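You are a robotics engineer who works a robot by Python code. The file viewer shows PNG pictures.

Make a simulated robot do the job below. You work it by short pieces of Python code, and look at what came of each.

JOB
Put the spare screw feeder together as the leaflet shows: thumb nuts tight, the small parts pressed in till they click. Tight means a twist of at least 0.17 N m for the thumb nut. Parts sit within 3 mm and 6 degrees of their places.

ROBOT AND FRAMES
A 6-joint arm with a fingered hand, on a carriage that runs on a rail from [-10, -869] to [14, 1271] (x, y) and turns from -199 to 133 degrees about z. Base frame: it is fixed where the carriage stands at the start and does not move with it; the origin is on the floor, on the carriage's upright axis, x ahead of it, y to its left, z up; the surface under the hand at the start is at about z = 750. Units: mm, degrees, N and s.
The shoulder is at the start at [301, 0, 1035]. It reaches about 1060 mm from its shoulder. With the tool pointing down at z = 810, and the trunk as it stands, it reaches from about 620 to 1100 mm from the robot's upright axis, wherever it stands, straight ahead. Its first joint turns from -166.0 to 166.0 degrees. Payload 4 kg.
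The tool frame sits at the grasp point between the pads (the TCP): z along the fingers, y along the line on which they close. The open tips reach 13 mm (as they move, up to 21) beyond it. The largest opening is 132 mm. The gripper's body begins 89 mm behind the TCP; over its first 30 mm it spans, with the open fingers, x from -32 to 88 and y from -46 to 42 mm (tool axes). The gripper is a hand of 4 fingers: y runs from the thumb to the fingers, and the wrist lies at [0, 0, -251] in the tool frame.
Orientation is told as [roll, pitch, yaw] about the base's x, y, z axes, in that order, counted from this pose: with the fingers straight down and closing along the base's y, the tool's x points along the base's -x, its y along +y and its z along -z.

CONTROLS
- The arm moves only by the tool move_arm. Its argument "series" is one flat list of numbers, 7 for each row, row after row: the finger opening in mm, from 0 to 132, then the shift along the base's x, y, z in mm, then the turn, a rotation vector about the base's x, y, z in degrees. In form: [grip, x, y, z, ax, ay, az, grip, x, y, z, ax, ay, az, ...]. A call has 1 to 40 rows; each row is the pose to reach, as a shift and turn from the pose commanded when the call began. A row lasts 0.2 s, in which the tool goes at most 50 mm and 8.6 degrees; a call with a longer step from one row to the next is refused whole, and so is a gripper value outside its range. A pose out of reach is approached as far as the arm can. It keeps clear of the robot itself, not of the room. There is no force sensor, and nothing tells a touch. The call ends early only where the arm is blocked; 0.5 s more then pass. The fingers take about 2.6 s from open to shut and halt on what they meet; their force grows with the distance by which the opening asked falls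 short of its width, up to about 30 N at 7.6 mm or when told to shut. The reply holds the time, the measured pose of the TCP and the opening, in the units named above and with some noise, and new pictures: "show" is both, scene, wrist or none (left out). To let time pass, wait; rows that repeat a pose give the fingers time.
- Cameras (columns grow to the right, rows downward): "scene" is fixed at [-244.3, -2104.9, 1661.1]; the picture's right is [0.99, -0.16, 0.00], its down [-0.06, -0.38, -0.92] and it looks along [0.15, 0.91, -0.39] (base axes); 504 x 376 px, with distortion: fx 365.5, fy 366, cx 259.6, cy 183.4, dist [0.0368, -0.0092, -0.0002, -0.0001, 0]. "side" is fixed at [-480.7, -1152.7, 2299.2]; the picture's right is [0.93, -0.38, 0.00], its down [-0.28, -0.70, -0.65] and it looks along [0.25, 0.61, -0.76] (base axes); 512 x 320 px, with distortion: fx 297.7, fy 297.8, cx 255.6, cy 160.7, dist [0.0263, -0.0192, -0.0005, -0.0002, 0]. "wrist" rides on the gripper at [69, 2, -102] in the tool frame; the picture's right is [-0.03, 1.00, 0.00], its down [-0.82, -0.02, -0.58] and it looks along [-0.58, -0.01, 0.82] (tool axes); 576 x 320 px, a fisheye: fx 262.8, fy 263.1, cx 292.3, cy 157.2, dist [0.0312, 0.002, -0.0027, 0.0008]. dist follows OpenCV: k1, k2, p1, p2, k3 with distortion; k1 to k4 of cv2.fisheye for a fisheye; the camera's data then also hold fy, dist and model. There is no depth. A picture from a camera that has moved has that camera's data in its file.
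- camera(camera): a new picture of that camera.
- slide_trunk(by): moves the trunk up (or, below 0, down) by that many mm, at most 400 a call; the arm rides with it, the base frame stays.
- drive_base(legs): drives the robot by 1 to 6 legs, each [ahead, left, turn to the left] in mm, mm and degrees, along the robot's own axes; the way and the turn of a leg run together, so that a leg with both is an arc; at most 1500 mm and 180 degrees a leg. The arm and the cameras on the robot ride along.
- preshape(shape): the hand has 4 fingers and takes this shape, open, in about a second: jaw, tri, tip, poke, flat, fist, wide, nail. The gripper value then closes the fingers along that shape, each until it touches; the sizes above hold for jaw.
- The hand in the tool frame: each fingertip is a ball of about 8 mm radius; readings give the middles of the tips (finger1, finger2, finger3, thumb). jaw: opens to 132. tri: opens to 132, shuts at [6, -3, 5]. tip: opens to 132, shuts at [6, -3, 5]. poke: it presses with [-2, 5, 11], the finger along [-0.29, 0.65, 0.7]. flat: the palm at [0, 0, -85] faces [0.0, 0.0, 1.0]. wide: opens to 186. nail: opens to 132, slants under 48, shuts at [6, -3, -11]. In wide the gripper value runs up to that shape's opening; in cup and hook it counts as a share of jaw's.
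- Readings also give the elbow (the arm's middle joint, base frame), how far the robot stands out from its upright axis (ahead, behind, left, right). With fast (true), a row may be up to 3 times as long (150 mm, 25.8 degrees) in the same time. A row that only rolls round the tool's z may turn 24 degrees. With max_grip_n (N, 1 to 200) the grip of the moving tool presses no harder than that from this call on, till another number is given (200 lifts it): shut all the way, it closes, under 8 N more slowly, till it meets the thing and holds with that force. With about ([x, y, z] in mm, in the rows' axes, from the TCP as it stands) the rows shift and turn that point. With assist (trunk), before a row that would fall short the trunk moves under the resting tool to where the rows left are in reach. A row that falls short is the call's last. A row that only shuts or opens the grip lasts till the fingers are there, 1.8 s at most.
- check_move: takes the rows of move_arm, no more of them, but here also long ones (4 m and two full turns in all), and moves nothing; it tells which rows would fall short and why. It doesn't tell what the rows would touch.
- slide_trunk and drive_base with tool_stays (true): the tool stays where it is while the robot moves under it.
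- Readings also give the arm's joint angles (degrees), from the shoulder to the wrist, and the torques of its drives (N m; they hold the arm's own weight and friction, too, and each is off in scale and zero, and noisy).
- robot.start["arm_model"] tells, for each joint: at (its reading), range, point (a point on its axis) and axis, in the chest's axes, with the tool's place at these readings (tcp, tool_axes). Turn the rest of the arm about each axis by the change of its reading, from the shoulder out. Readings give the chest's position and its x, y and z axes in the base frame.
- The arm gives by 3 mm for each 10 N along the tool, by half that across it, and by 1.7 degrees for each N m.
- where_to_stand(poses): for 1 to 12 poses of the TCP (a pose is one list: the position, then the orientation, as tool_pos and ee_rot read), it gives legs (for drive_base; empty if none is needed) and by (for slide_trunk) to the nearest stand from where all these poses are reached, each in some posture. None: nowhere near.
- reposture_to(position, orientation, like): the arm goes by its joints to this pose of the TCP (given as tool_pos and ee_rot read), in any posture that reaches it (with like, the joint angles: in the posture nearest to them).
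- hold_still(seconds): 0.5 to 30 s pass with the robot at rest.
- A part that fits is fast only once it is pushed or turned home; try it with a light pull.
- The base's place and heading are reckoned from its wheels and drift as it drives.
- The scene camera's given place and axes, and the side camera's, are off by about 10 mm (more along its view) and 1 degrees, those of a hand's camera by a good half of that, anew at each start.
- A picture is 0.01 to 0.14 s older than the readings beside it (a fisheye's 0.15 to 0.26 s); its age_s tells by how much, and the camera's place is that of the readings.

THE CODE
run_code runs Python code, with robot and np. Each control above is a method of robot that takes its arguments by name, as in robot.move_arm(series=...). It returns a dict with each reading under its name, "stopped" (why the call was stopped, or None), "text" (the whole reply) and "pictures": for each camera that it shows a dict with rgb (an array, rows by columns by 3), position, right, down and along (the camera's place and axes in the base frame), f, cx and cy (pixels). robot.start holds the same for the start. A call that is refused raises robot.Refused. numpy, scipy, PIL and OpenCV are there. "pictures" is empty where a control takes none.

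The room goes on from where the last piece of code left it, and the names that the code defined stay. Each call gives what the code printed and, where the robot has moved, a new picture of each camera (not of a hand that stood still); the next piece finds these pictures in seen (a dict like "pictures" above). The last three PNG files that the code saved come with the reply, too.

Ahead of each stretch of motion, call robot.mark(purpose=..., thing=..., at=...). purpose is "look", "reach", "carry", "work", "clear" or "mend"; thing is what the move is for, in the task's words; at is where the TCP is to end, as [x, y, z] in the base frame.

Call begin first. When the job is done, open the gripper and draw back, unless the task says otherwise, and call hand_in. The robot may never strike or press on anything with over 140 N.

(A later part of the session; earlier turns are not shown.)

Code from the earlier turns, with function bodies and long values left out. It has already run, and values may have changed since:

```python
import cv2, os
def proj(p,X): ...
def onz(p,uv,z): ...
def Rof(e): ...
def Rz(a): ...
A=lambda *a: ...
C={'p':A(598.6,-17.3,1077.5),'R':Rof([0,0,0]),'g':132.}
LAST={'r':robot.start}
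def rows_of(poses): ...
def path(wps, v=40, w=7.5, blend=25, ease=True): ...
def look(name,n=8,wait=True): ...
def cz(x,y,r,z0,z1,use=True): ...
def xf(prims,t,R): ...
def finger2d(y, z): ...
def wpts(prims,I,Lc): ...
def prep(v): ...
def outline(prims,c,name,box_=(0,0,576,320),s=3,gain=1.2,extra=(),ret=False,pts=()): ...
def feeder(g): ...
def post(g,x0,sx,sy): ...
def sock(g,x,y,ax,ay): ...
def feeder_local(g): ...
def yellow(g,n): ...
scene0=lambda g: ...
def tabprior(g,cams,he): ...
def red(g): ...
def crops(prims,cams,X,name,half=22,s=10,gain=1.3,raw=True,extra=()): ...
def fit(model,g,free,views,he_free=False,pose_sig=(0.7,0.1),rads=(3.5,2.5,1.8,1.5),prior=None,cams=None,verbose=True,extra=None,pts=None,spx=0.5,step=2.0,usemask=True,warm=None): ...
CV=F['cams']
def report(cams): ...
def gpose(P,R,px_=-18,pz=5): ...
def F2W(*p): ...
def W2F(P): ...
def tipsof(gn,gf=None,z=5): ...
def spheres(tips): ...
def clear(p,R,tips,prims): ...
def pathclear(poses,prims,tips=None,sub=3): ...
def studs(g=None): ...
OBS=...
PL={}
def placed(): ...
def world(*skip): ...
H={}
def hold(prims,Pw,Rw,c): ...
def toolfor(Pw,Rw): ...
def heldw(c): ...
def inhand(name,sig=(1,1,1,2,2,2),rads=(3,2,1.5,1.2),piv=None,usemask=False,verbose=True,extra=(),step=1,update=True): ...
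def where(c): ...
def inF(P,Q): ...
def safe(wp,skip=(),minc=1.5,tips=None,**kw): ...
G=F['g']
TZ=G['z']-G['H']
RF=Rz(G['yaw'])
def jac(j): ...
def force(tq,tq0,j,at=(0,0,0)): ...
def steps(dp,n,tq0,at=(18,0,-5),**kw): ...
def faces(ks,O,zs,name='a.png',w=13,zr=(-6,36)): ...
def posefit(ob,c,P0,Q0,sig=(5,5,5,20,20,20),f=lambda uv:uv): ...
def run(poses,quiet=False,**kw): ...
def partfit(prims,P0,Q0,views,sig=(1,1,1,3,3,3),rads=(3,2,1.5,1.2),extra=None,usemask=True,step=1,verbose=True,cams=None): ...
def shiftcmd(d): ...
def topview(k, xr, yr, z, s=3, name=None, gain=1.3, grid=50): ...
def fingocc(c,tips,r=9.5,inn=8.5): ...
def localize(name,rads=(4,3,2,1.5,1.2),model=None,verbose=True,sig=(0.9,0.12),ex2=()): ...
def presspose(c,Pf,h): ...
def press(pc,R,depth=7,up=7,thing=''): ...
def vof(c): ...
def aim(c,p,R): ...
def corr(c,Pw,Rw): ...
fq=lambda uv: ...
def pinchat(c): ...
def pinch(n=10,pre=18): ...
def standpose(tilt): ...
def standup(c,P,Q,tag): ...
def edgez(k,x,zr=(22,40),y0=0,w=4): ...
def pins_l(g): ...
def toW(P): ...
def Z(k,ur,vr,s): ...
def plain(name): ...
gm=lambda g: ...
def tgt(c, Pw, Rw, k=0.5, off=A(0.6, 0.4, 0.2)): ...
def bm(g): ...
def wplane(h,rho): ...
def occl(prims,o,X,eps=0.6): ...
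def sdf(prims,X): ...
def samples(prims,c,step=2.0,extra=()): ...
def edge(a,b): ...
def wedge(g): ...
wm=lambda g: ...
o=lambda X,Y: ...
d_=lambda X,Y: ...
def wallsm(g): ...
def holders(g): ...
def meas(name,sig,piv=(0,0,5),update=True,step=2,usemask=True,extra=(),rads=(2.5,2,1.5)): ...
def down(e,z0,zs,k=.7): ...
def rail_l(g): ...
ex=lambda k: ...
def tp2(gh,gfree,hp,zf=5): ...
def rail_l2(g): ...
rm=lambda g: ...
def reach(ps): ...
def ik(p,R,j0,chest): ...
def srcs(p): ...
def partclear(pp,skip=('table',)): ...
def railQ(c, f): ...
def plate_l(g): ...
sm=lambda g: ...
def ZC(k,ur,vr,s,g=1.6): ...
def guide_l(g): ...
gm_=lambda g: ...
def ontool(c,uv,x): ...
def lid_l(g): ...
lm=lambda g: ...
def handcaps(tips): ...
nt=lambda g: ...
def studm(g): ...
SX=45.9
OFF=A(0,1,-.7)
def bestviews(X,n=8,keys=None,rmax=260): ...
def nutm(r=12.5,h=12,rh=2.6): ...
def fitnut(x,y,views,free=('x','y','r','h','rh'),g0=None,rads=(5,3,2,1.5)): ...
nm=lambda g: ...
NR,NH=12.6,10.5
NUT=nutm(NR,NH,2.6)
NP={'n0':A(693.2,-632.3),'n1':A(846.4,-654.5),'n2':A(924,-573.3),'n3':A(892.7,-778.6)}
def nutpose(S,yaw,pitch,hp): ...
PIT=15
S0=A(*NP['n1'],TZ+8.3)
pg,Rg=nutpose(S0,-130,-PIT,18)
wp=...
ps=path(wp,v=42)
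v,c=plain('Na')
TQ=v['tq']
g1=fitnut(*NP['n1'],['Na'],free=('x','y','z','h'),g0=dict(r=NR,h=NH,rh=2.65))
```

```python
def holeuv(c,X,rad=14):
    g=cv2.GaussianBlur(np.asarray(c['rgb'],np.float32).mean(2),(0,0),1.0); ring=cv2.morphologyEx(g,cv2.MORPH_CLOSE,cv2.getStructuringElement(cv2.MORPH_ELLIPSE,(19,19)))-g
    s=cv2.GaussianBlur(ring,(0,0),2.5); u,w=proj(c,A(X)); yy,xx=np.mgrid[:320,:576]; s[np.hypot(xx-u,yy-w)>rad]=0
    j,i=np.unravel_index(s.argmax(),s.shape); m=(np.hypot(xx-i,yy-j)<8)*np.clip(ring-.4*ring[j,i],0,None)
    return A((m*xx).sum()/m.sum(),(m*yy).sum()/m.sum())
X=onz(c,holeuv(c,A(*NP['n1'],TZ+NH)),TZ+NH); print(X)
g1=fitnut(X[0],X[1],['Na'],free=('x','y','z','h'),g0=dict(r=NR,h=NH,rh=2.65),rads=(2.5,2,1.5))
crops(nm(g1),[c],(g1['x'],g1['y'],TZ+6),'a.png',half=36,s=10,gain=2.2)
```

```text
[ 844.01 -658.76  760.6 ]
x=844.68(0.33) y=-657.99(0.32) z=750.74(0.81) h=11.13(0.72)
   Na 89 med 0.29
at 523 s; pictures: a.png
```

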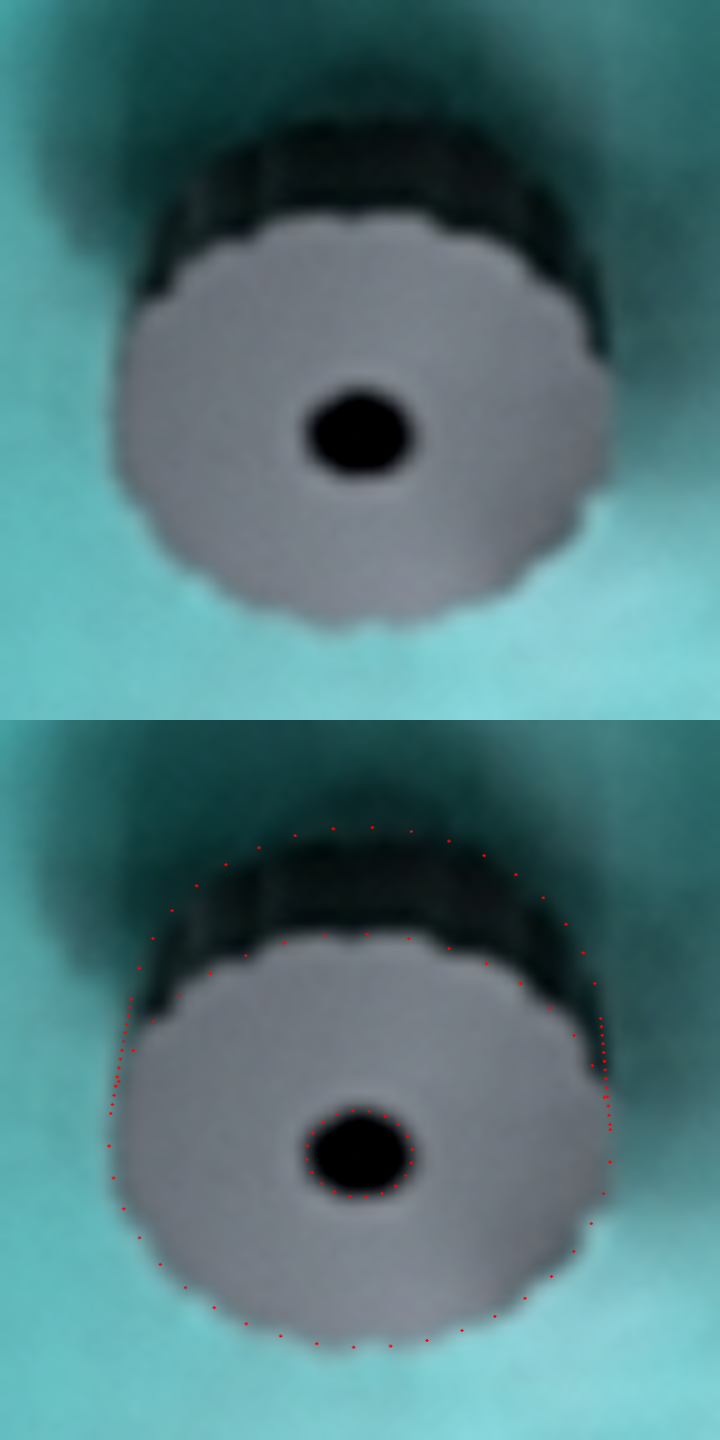

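```python
S0=A(844.5,-658.2,750.7+8.6); Rg=Rof([0,-PIT,-130]); pg=gpose(S0,Rg,18,5)
p,R=aim(c,pg,Rg)
r=run(path([(p+A(0,0,10),R,34),(p,R,33)],v=12),quiet=True)
v,c=plain('Nb'); print(force(v['tq'],TQ,v['j'],(18,0,5)), v['tips'])
X=onz(c,holeuv(c,S0+A(0,0,2)),TZ+NH+.6); print(X)
g1=fitnut(X[0],X[1],['Nb'],free=('x','y','z','h'),g0=dict(r=NR,h=NH,rh=2.65,z=750.7),rads=(2.5,2,1.5))
print('pinch rel nut',(c['tp']+c['tR']@A(18,0,5)-A(g1['x'],g1['y'],g1['z']))@Rz(-130+180))
outline(nm(g1),c,'a.png',s=3,gain=1.5)
```

```text
[-0.23 -0.22  0.89] [[17.8, 23.8, 5.3], [-18.1, 23.8, 4.7], [-18.3, -24.0, 4.7], [17.4, -24.0, 5.6]]
[ 844.07 -657.54  761.2 ]
x=844.49(0.32) y=-657.07(0.32) z=751.17(0.78) h=10.62(0.68)
   Nb 66 med 0.27 
pinch rel nut [ 0.74 -0.11  8.51]
at 525 s; pictures: scene, wrist, side, a.png
```

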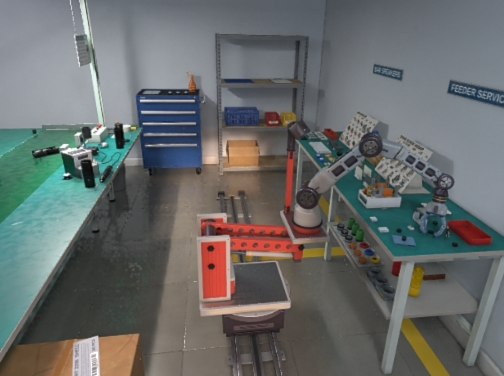

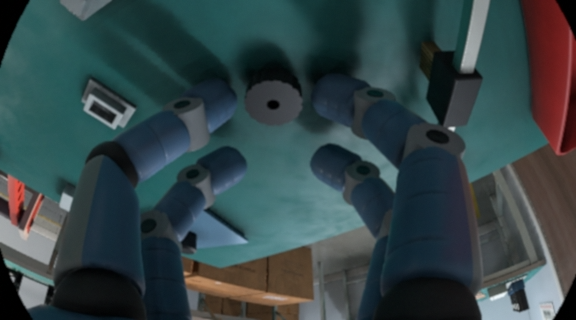

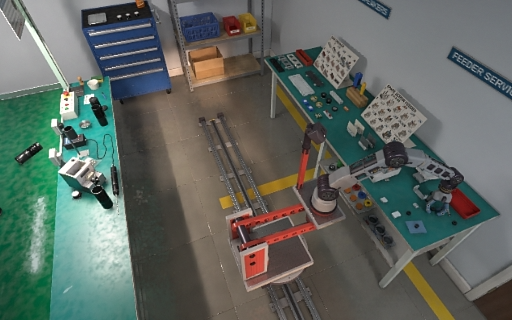

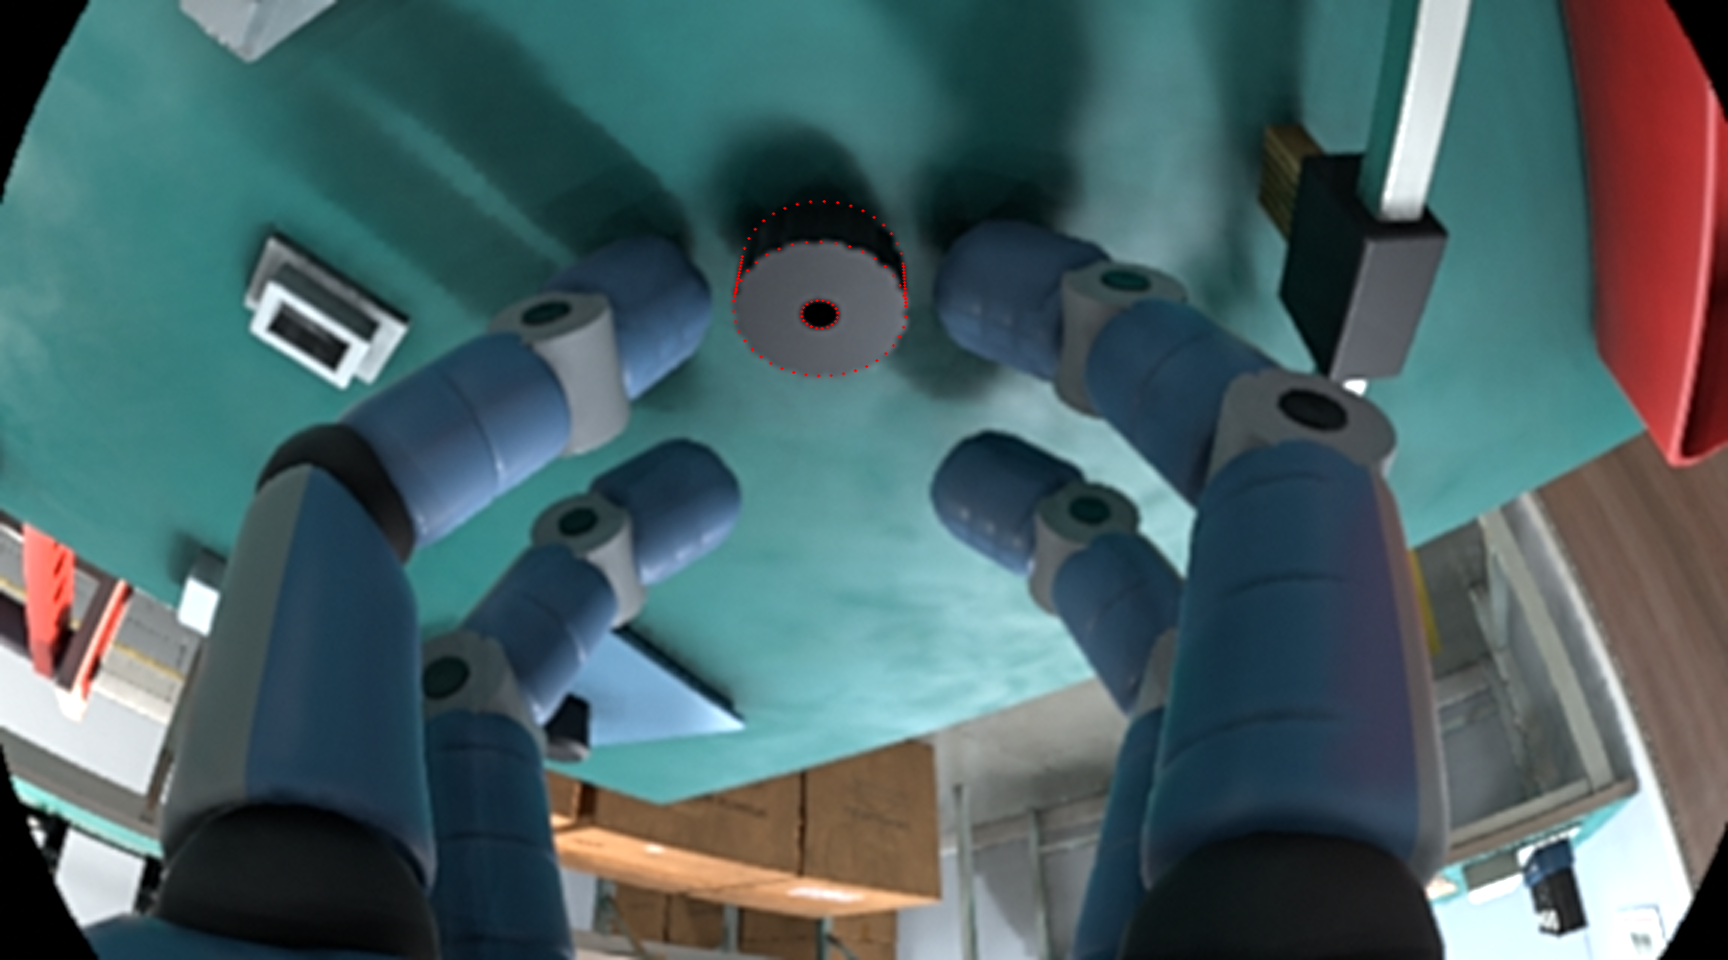

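```python
p=C['p']+Rz(50)@A(-.4,0,-.6)
r=run([(p,C['R'],28),(p,C['R'],12)],max_grip_n=20)
v,c=plain('Nc'); print(force(v['tq'],TQ,v['j'],(18,0,5)), v['tips'])
OBS.pop('n1'); hold(NUT,A(g1['x'],g1['y'],g1['z']),Rz(50),c)
P1,Q1=inhand('Nc',sig=(2,1.5,1,3,3,.01),piv=(18,0,5),extra=fingocc(c,v['tips']),usemask=False)
print(P1,Q1[:,2],'pinch rel nut',(c['tp']+c['tR']@A(18,0,5)-P1)@Q1, H['t'])
crops(heldw(c),[c],P1+A(0,0,6),'a.png',half=40,s=10,gain=2)
```

```text
t 526.1 pos [834.5, -668.8, 769.2] rot [-0.1, -15.1, -130.0] grip 22.3 stop None | cmd [ 834.2 -671.5  770. ] [  -0.3  -15.1 -129.9]
[ 0.07  0.05 -0.43] [[17.6, 16.7, 4.3], [-18.2, 4.6, 0.4], [-18.6, -5.1, 0.3], [18.4, -17.2, 4.2]]
tx=-1.79(0.44) ty=0.24(0.18) tz=-0.32(0.92) ax=-0.01(2.06) ay=-1.27(1.25) az=-0.00(0.01)
   Nc 35 med 0.12 
[ 843.48 -658.64  751.94] [0.01 0.02 1.  ] pinch rel nut [1.41 0.06 8.13] [18.58  0.08 13.23]
at 527 s; pictures: scene, wrist, side, a.png
```

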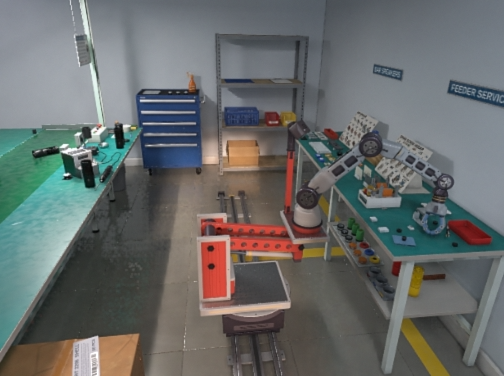

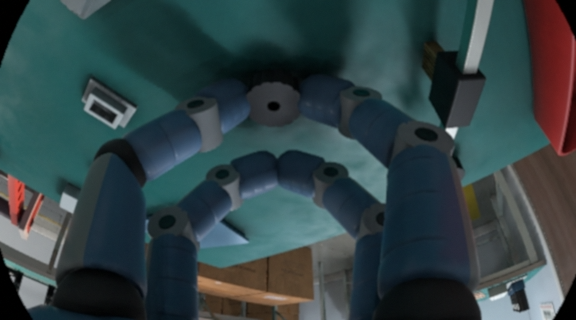

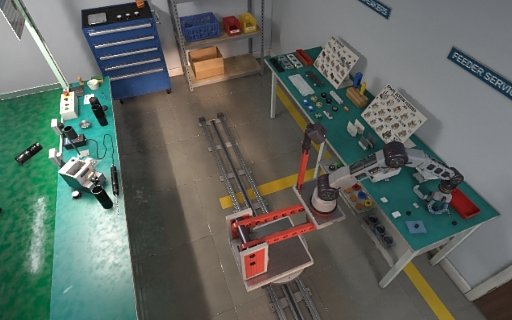

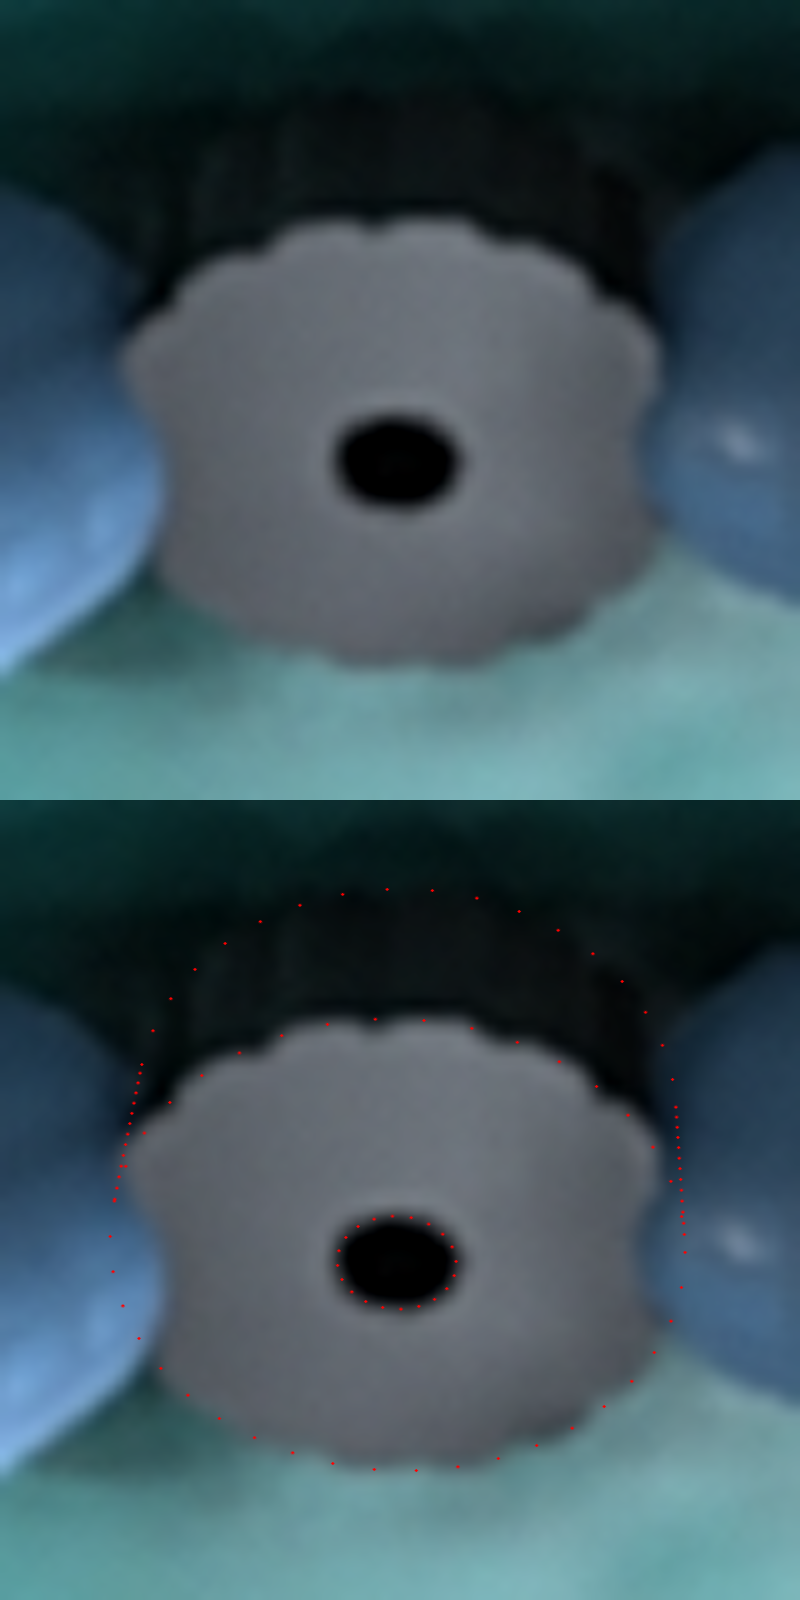

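```python
ry=(P1-c['position'])/np.linalg.norm(P1-c['position'])
hold(NUT,P1-ry*.6,Rz(50),c); print((c['tp']+c['tR']@A(18,0,5)-where(c)[0])@Rz(50))
TN=[[18,17,4.3],[-18,5,.4],[-18,-5,.4],[18,-17,4.3]]
def nutat(S,yaw): return toolfor(S,Rz(yaw+180))
ST=[F2W(SX,28.07,0),F2W(SX,-28.07,0)]
pw,Rw=nutat(ST[0]+A(0,0,51.5+20),-96)
OFF=A(0,2,-.6)
wp=[(C['p']+A(0,0,20),None,None),(C['p']+A(-20,40,95),None,None),(A(705,-400,945),Rz(-6)@Rw,None),(pw+A(-6,-8,48),Rw,None),(pw-OFF,Rw,None)]
robot.mark(purpose='carry',thing='thumb nut',at=list(pw-A(0,0,22)))
r=safe(wp,skip=('table',),tips=TN,v=42)
v=look('Nd'); TQ=v['tq']; c=localize('Nd')
P1,Q1=inhand('Nd',sig=(.6,.6,.6,2,4,.01),piv=(18,0,5),extra=fingocc(c,v['tips']),usemask=False,update=False)
print(inF(P1,Q1), inF(*where(c)))
outline(xf(NUT,P1,Q1)+feeder(G)+PL['studs']+PL['guide']+studs(),c,'a.png',s=3)
```

```text
[1.23 0.11 7.61]
clear (np.float64(16.2), 'row', 14, 'of', 15, 'prim', array([ 713., -242.,  845.]), 'hand', array([18., 17.,  4.]))
 part clear by row [55, 51, 48, 63, 76, 94, 113, 90, 56, 34, 31, 44, 44, 18, 12]
t 530.1 pos [688.8, -285.8, 898.9] rot [0.0, -15.0, -96.2] grip 21.9 stop None | cmd [ 689.  -285.5  899.3] [ -0.1 -15.1 -96. ]
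Nd tool-cmd [-0.62  0.13 -0.13] [ 0.05 -0.11 -0.25] tool-mean [-0.8  -0.2   0.07] [-0.05 -0.01 -0.13]
tx=0.14(0.22) ty=-0.09(0.13) tz=0.26(0.48) ax=0.15(1.37) ay=-0.85(0.91) az=-0.00(0.01)
   Nd 48 med 0.16 
(array([45.29, 26.16, 71.72]), array([ 0.04,  0.79, 84.54])) (array([45.41, 26.2 , 71.99]), array([-0.1 , -0.06, 84.57]))
at 531 s; pictures: scene, wrist, side, a.png
```

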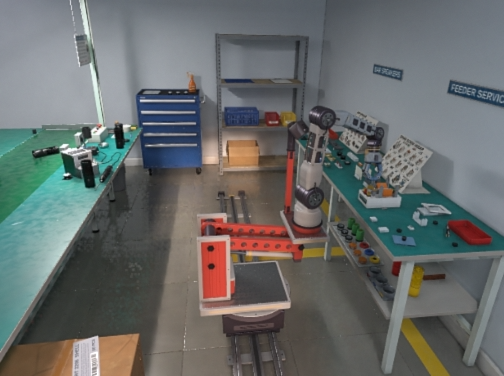

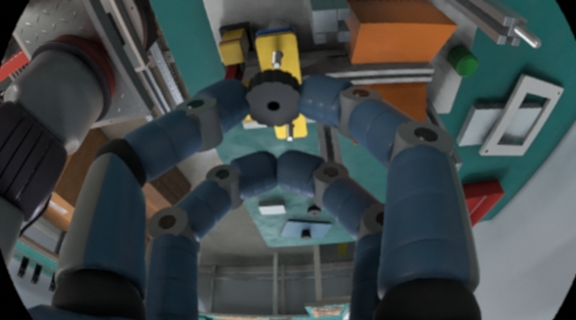

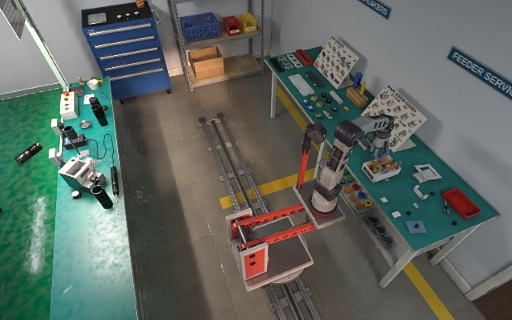

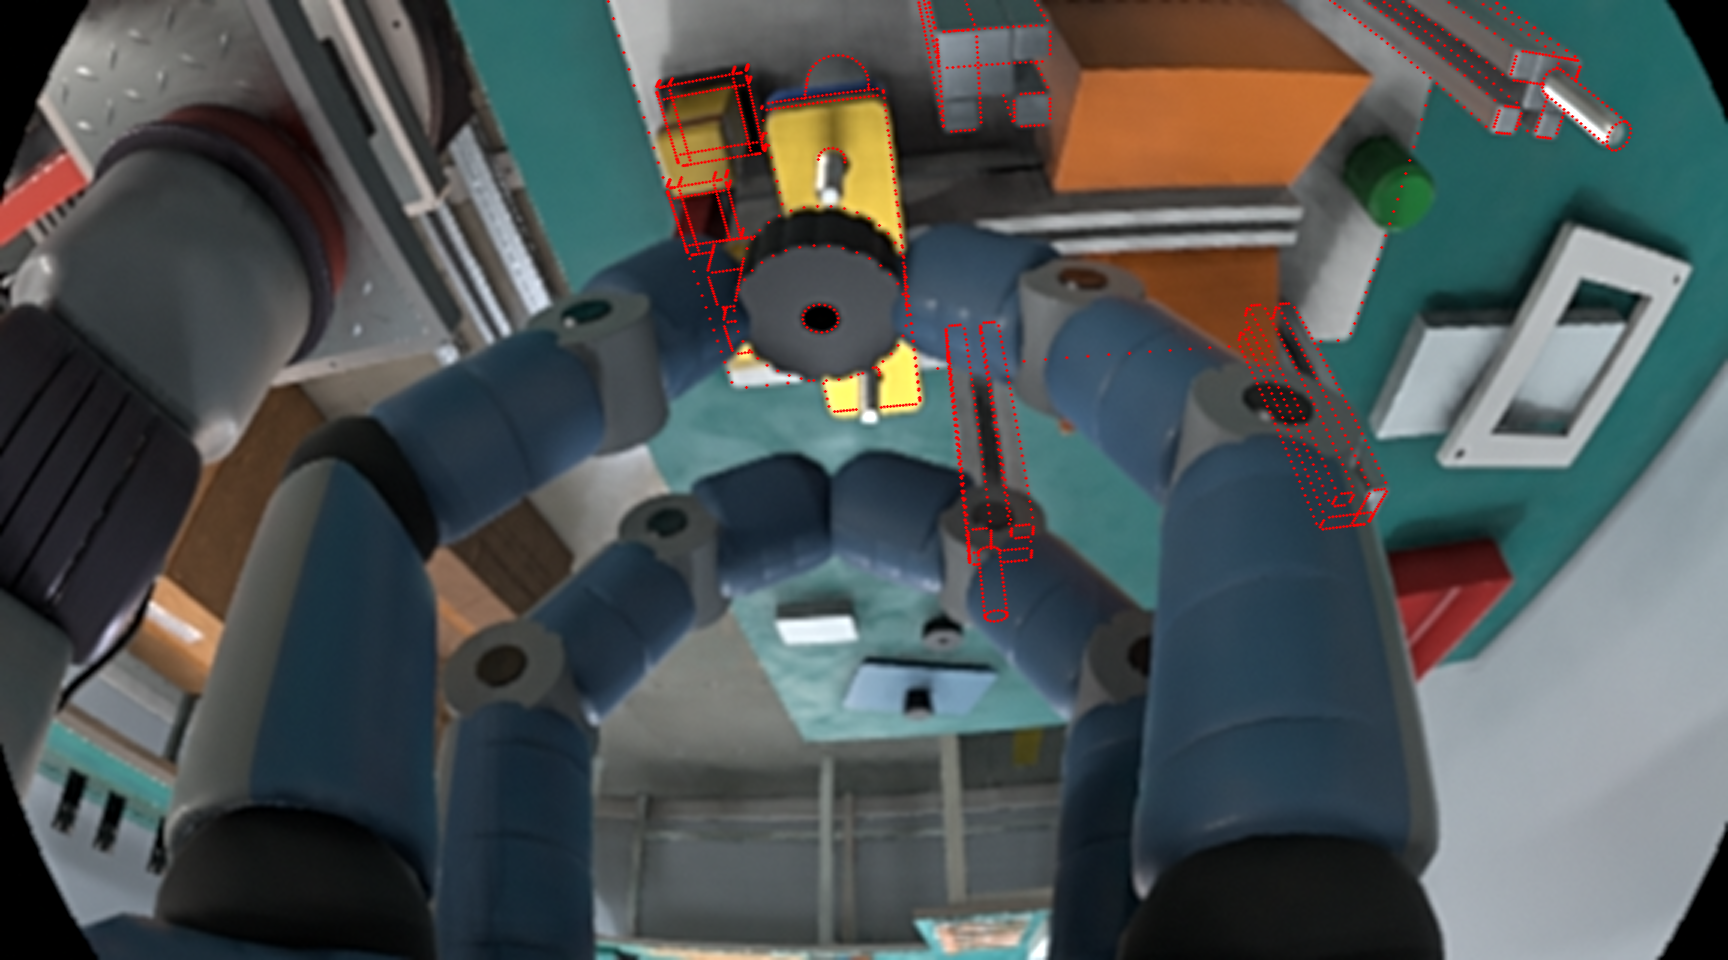

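```python
crops(PL['studs']+PL['guide']+[cz(*ST[0][:2],2.45,G['z']+37,G['z']+51.5)],[c],ST[0]+A(0,0,45),'b.png',half=24,s=14,gain=1.0)
print(PL['studs'])
p,R=corr(c,ST[0]+A(0,0,54),Rz(-96+180)); print(p-C['p'])
r=run(path([(p+A(0,0,8),R,12),(p,R,12)],v=10),quiet=True)
v,c,f=meas('Ne',(.6,.6,.6,2,4,.01),piv=(18,0,5),update=False,step=1,usemask=False,extra=fingocc(c,v['tips']))
print(inF(*where(c)))
outline(heldw(c)+feeder(G)+PL['studs']+PL['guide']+studs(),c,'a.png',s=3)
```

```text
[('c', array([ 689.84, -324.9 ,  850.84]), array([ 2.45,  2.45, 10.75]), array([[ 1.  ,  0.01,  0.  ],
       [-0.01,  1.  ,  0.  ],
       [ 0.  ,  0.  ,  1.  ]]), False), ('c', array([ 690.65, -268.77,  850.84]), array([ 2.45,  2.45, 10.75]), array([[ 1.  ,  0.01,  0.  ],
       [-0.01,  1.  ,  0.  ],
       [ 0.  ,  0.  ,  1.  ]]), False)]
[  0.62   1.87 -17.97]
Ne tool-cmd [-0.02  0.39  0.15] [ 0.09 -0.22 -0.45] tool-mean [-1.17 -0.   -0.09] [-0.08  0.   -0.11]
tx=0.08(0.20) ty=-0.02(0.10) tz=0.33(0.45) ax=-0.54(1.04) ay=-1.16(0.84) az=0.00(0.01)
   Ne 76 med 0.25 
  part in F (array([46.62, 28.19, 53.98]), array([-0.64,  1.11, 84.76])) force [ 0.03 -0.15  0.14]
(array([46.58, 28.35, 54.29]), array([-0.11, -0.05, 84.63]))
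at 532 s; pictures: scene, wrist, side, b.png, a.png
```

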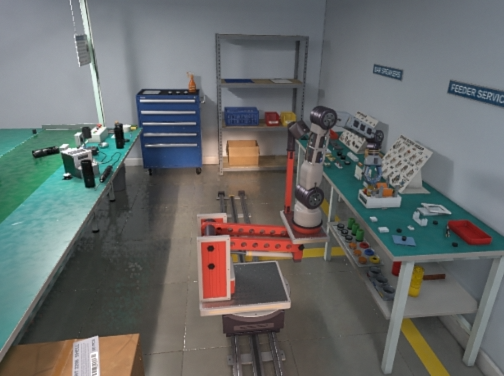

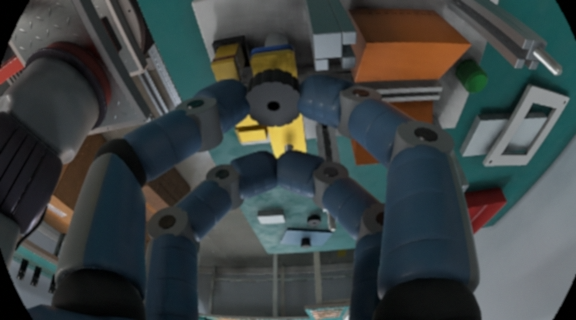

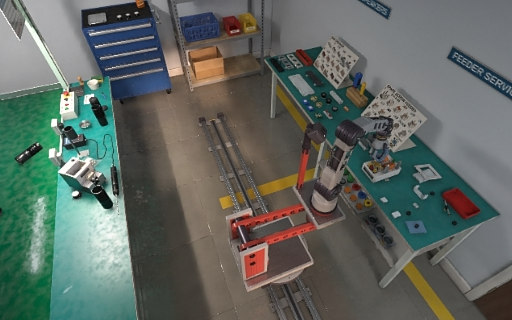

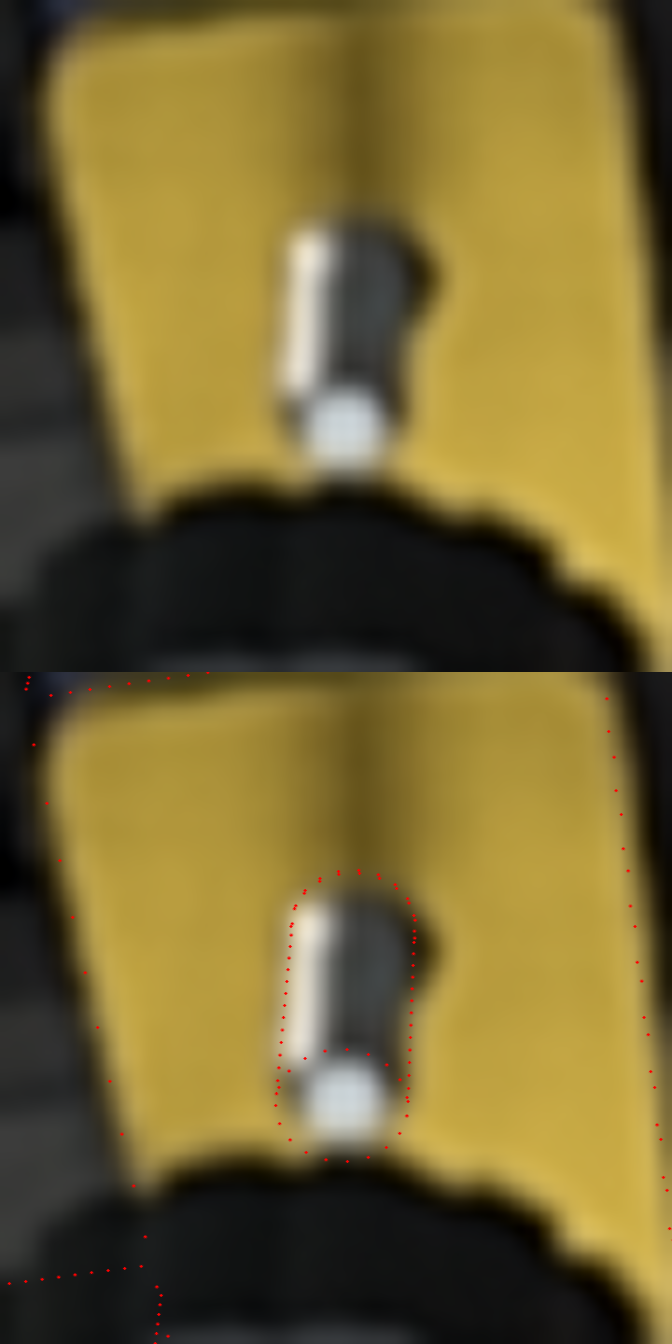

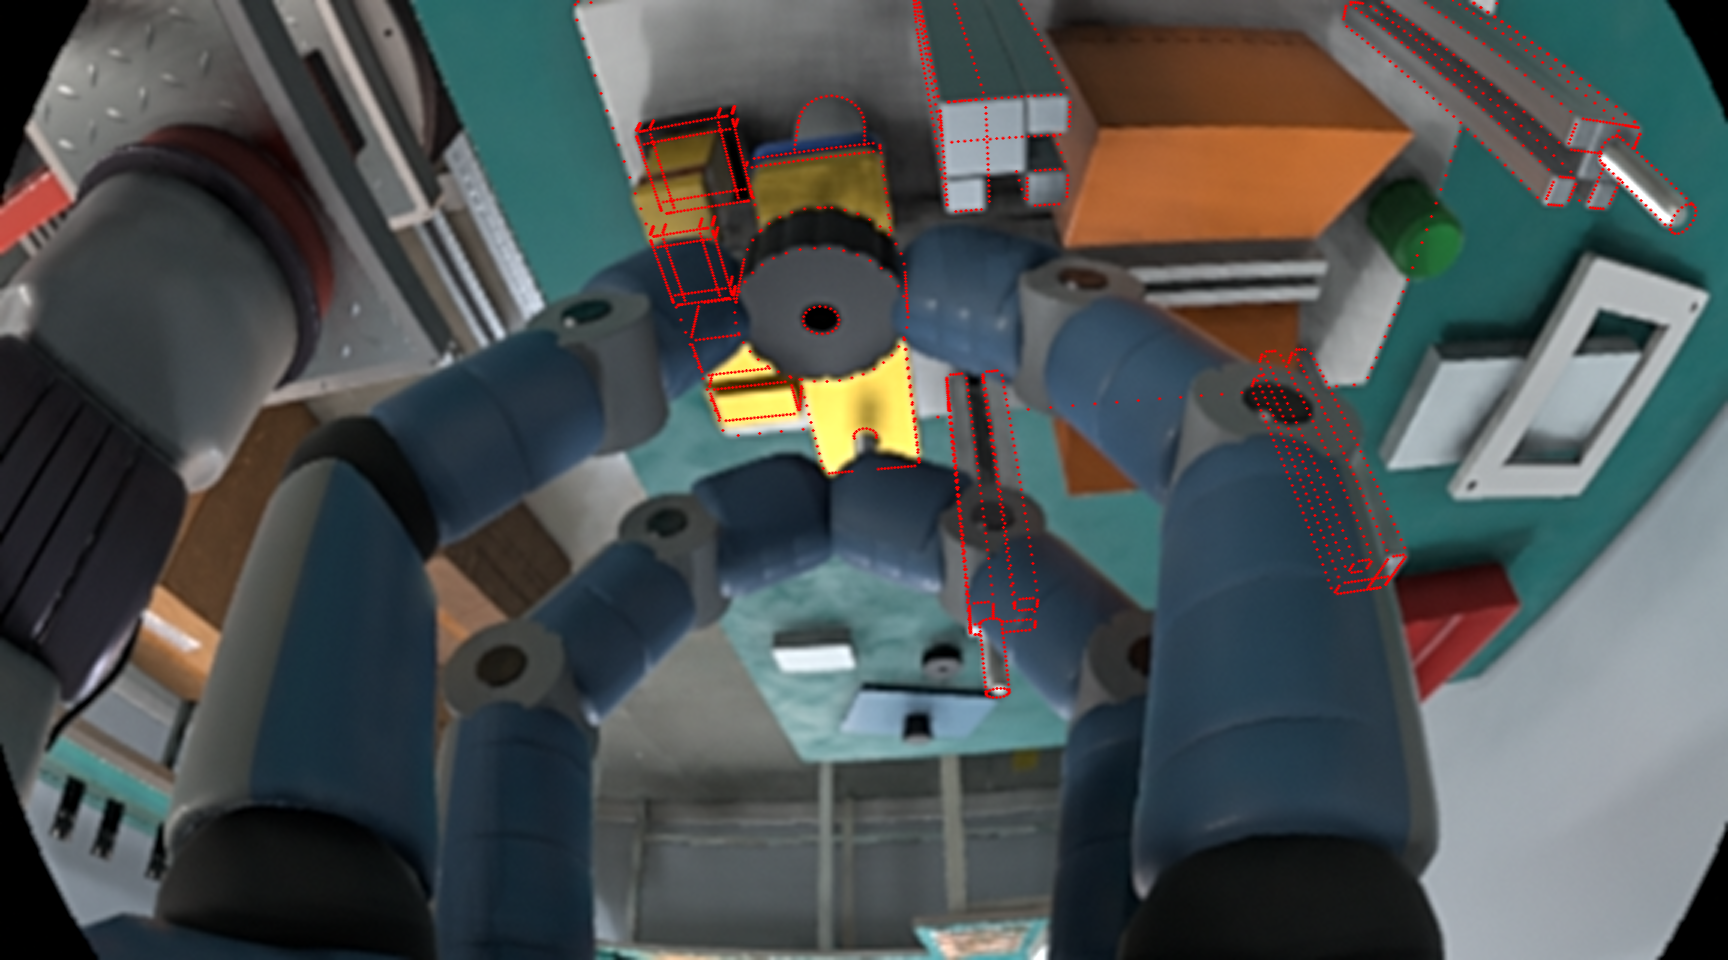

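```python
p=C['p']+RF@A(-.6,-.2,0); R=C['R']
r=run([(p+A(0,0,-1),R,12),(p+A(0,0,-3),R,12),(p+A(0,0,-5.2),R,12)],quiet=True)
v,c,f=meas('Nf',(.6,.6,.6,2,6,.01),piv=(18,0,5),update=False,step=1,usemask=False,extra=fingocc(c,v['tips']))
print(inF(*where(c)), A(v['tq'])-TQ)
crops(heldw(c),[CV['Ne'],c],where(c)[0]+A(0,0,6),'a.png',half=40,s=10,gain=1.6,raw=False)
```

```text
Nf tool-cmd [0.09 1.72 1.75] [ 0.25 -0.36 -0.47] tool-mean [-0.81  0.03  0.16] [-0.06 -0.02 -0.1 ]
tx=0.14(0.20) ty=0.02(0.12) tz=-0.03(0.45) ax=0.45(1.22) ay=-10.64(1.16) az=-0.00(0.01)
   Nf 51 med 0.21 
  part in F (array([45.96, 28.29, 51.08]), array([ 0.2 , 10.41, 84.5 ])) force [1.45 0.95 4.11]
(array([46.12, 29.53, 50.73]), array([-0.23, -0.23, 84.6 ])) [ 0.69  1.44 -0.05  1.94  0.18  0.33 -0.04]
at 533 s; pictures: scene, wrist, side, a.png
```

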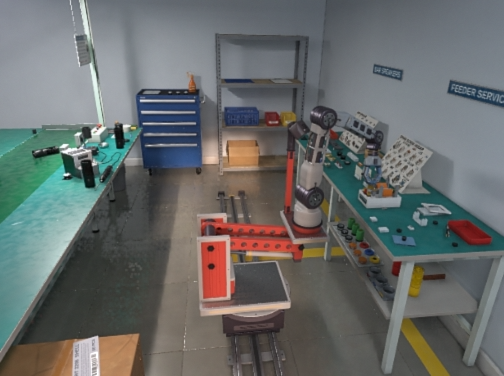

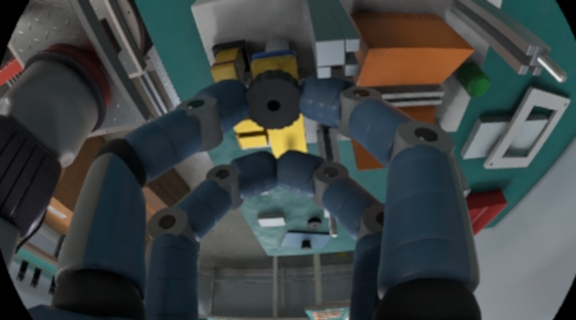

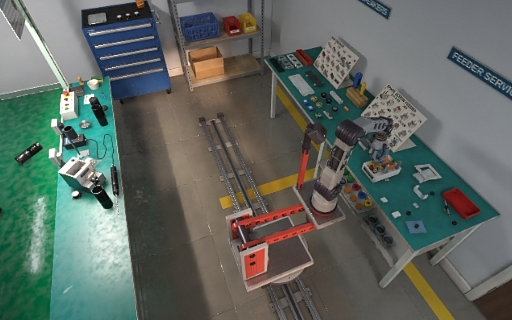

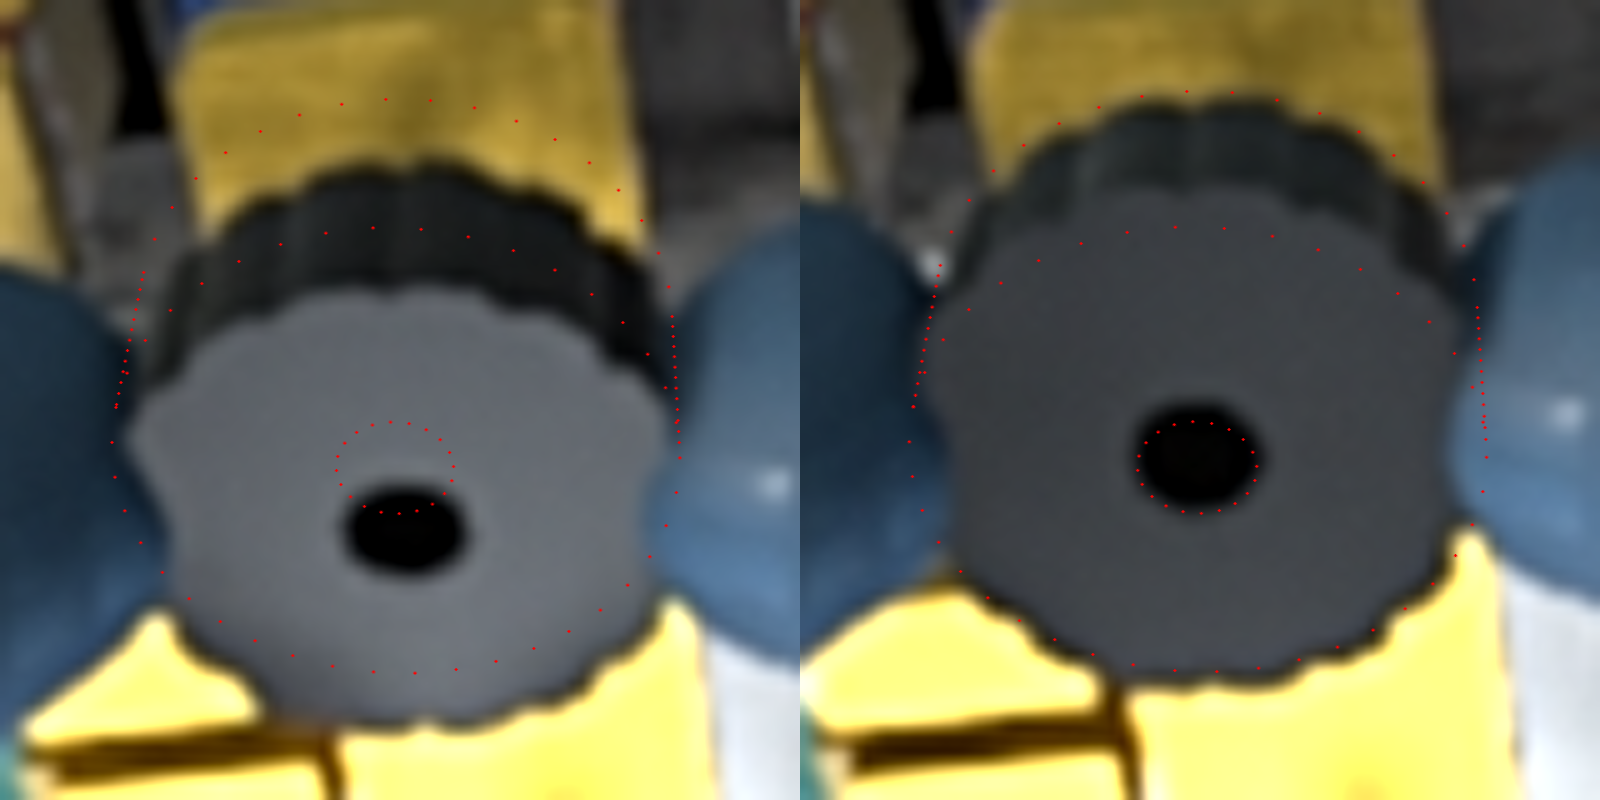

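```python
print(LAST['r']['tool_pos'],C['p'])
p=C['p']+RF@A(-.2,-1.7,.4); R=C['R']
r=run([(p,R,12)],quiet=True)
v,c,f=meas('Ng',(.6,.6,.6,2,10,.01),piv=(18,0,5),update=False,step=1,usemask=False,extra=fingocc(c,v['tips']),rads=(4,3,2,1.5))
print(inF(*where(c)), A(v['tq'])-TQ,LAST['r']['tool_pos'],C['p'])
crops(heldw(c),[CV['Nf'],c],where(c)[0]+A(0,0,6),'a.png',half=40,s=10,gain=1.6,raw=False)
```

```text
[689.9, -281.5, 877.9] [ 689.01 -283.84  876.14]
Ng tool-cmd [0.36 2.1  1.6 ] [ 0.27 -0.36 -0.46] tool-mean [-0.56 -0.23  0.08] [-0.08 -0.03 -0.07]
tx=-0.19(0.21) ty=0.01(0.13) tz=0.02(0.47) ax=0.10(1.38) ay=-3.83(0.91) az=-0.00(0.01)
   Ng 48 med 0.11 
  part in F (array([46.11, 27.53, 51.12]), array([-0.13,  3.58, 84.59])) force [0.77 1.7  4.79]
(array([46.17, 28.21, 50.99]), array([-0.23, -0.25, 84.62])) [ 0.79  1.86 -0.13  1.98 -0.04  0.22  0.  ] [689.2, -283.2, 878.2] [ 688.78 -285.54  876.54]
at 534 s; pictures: scene, wrist, side, a.png
```

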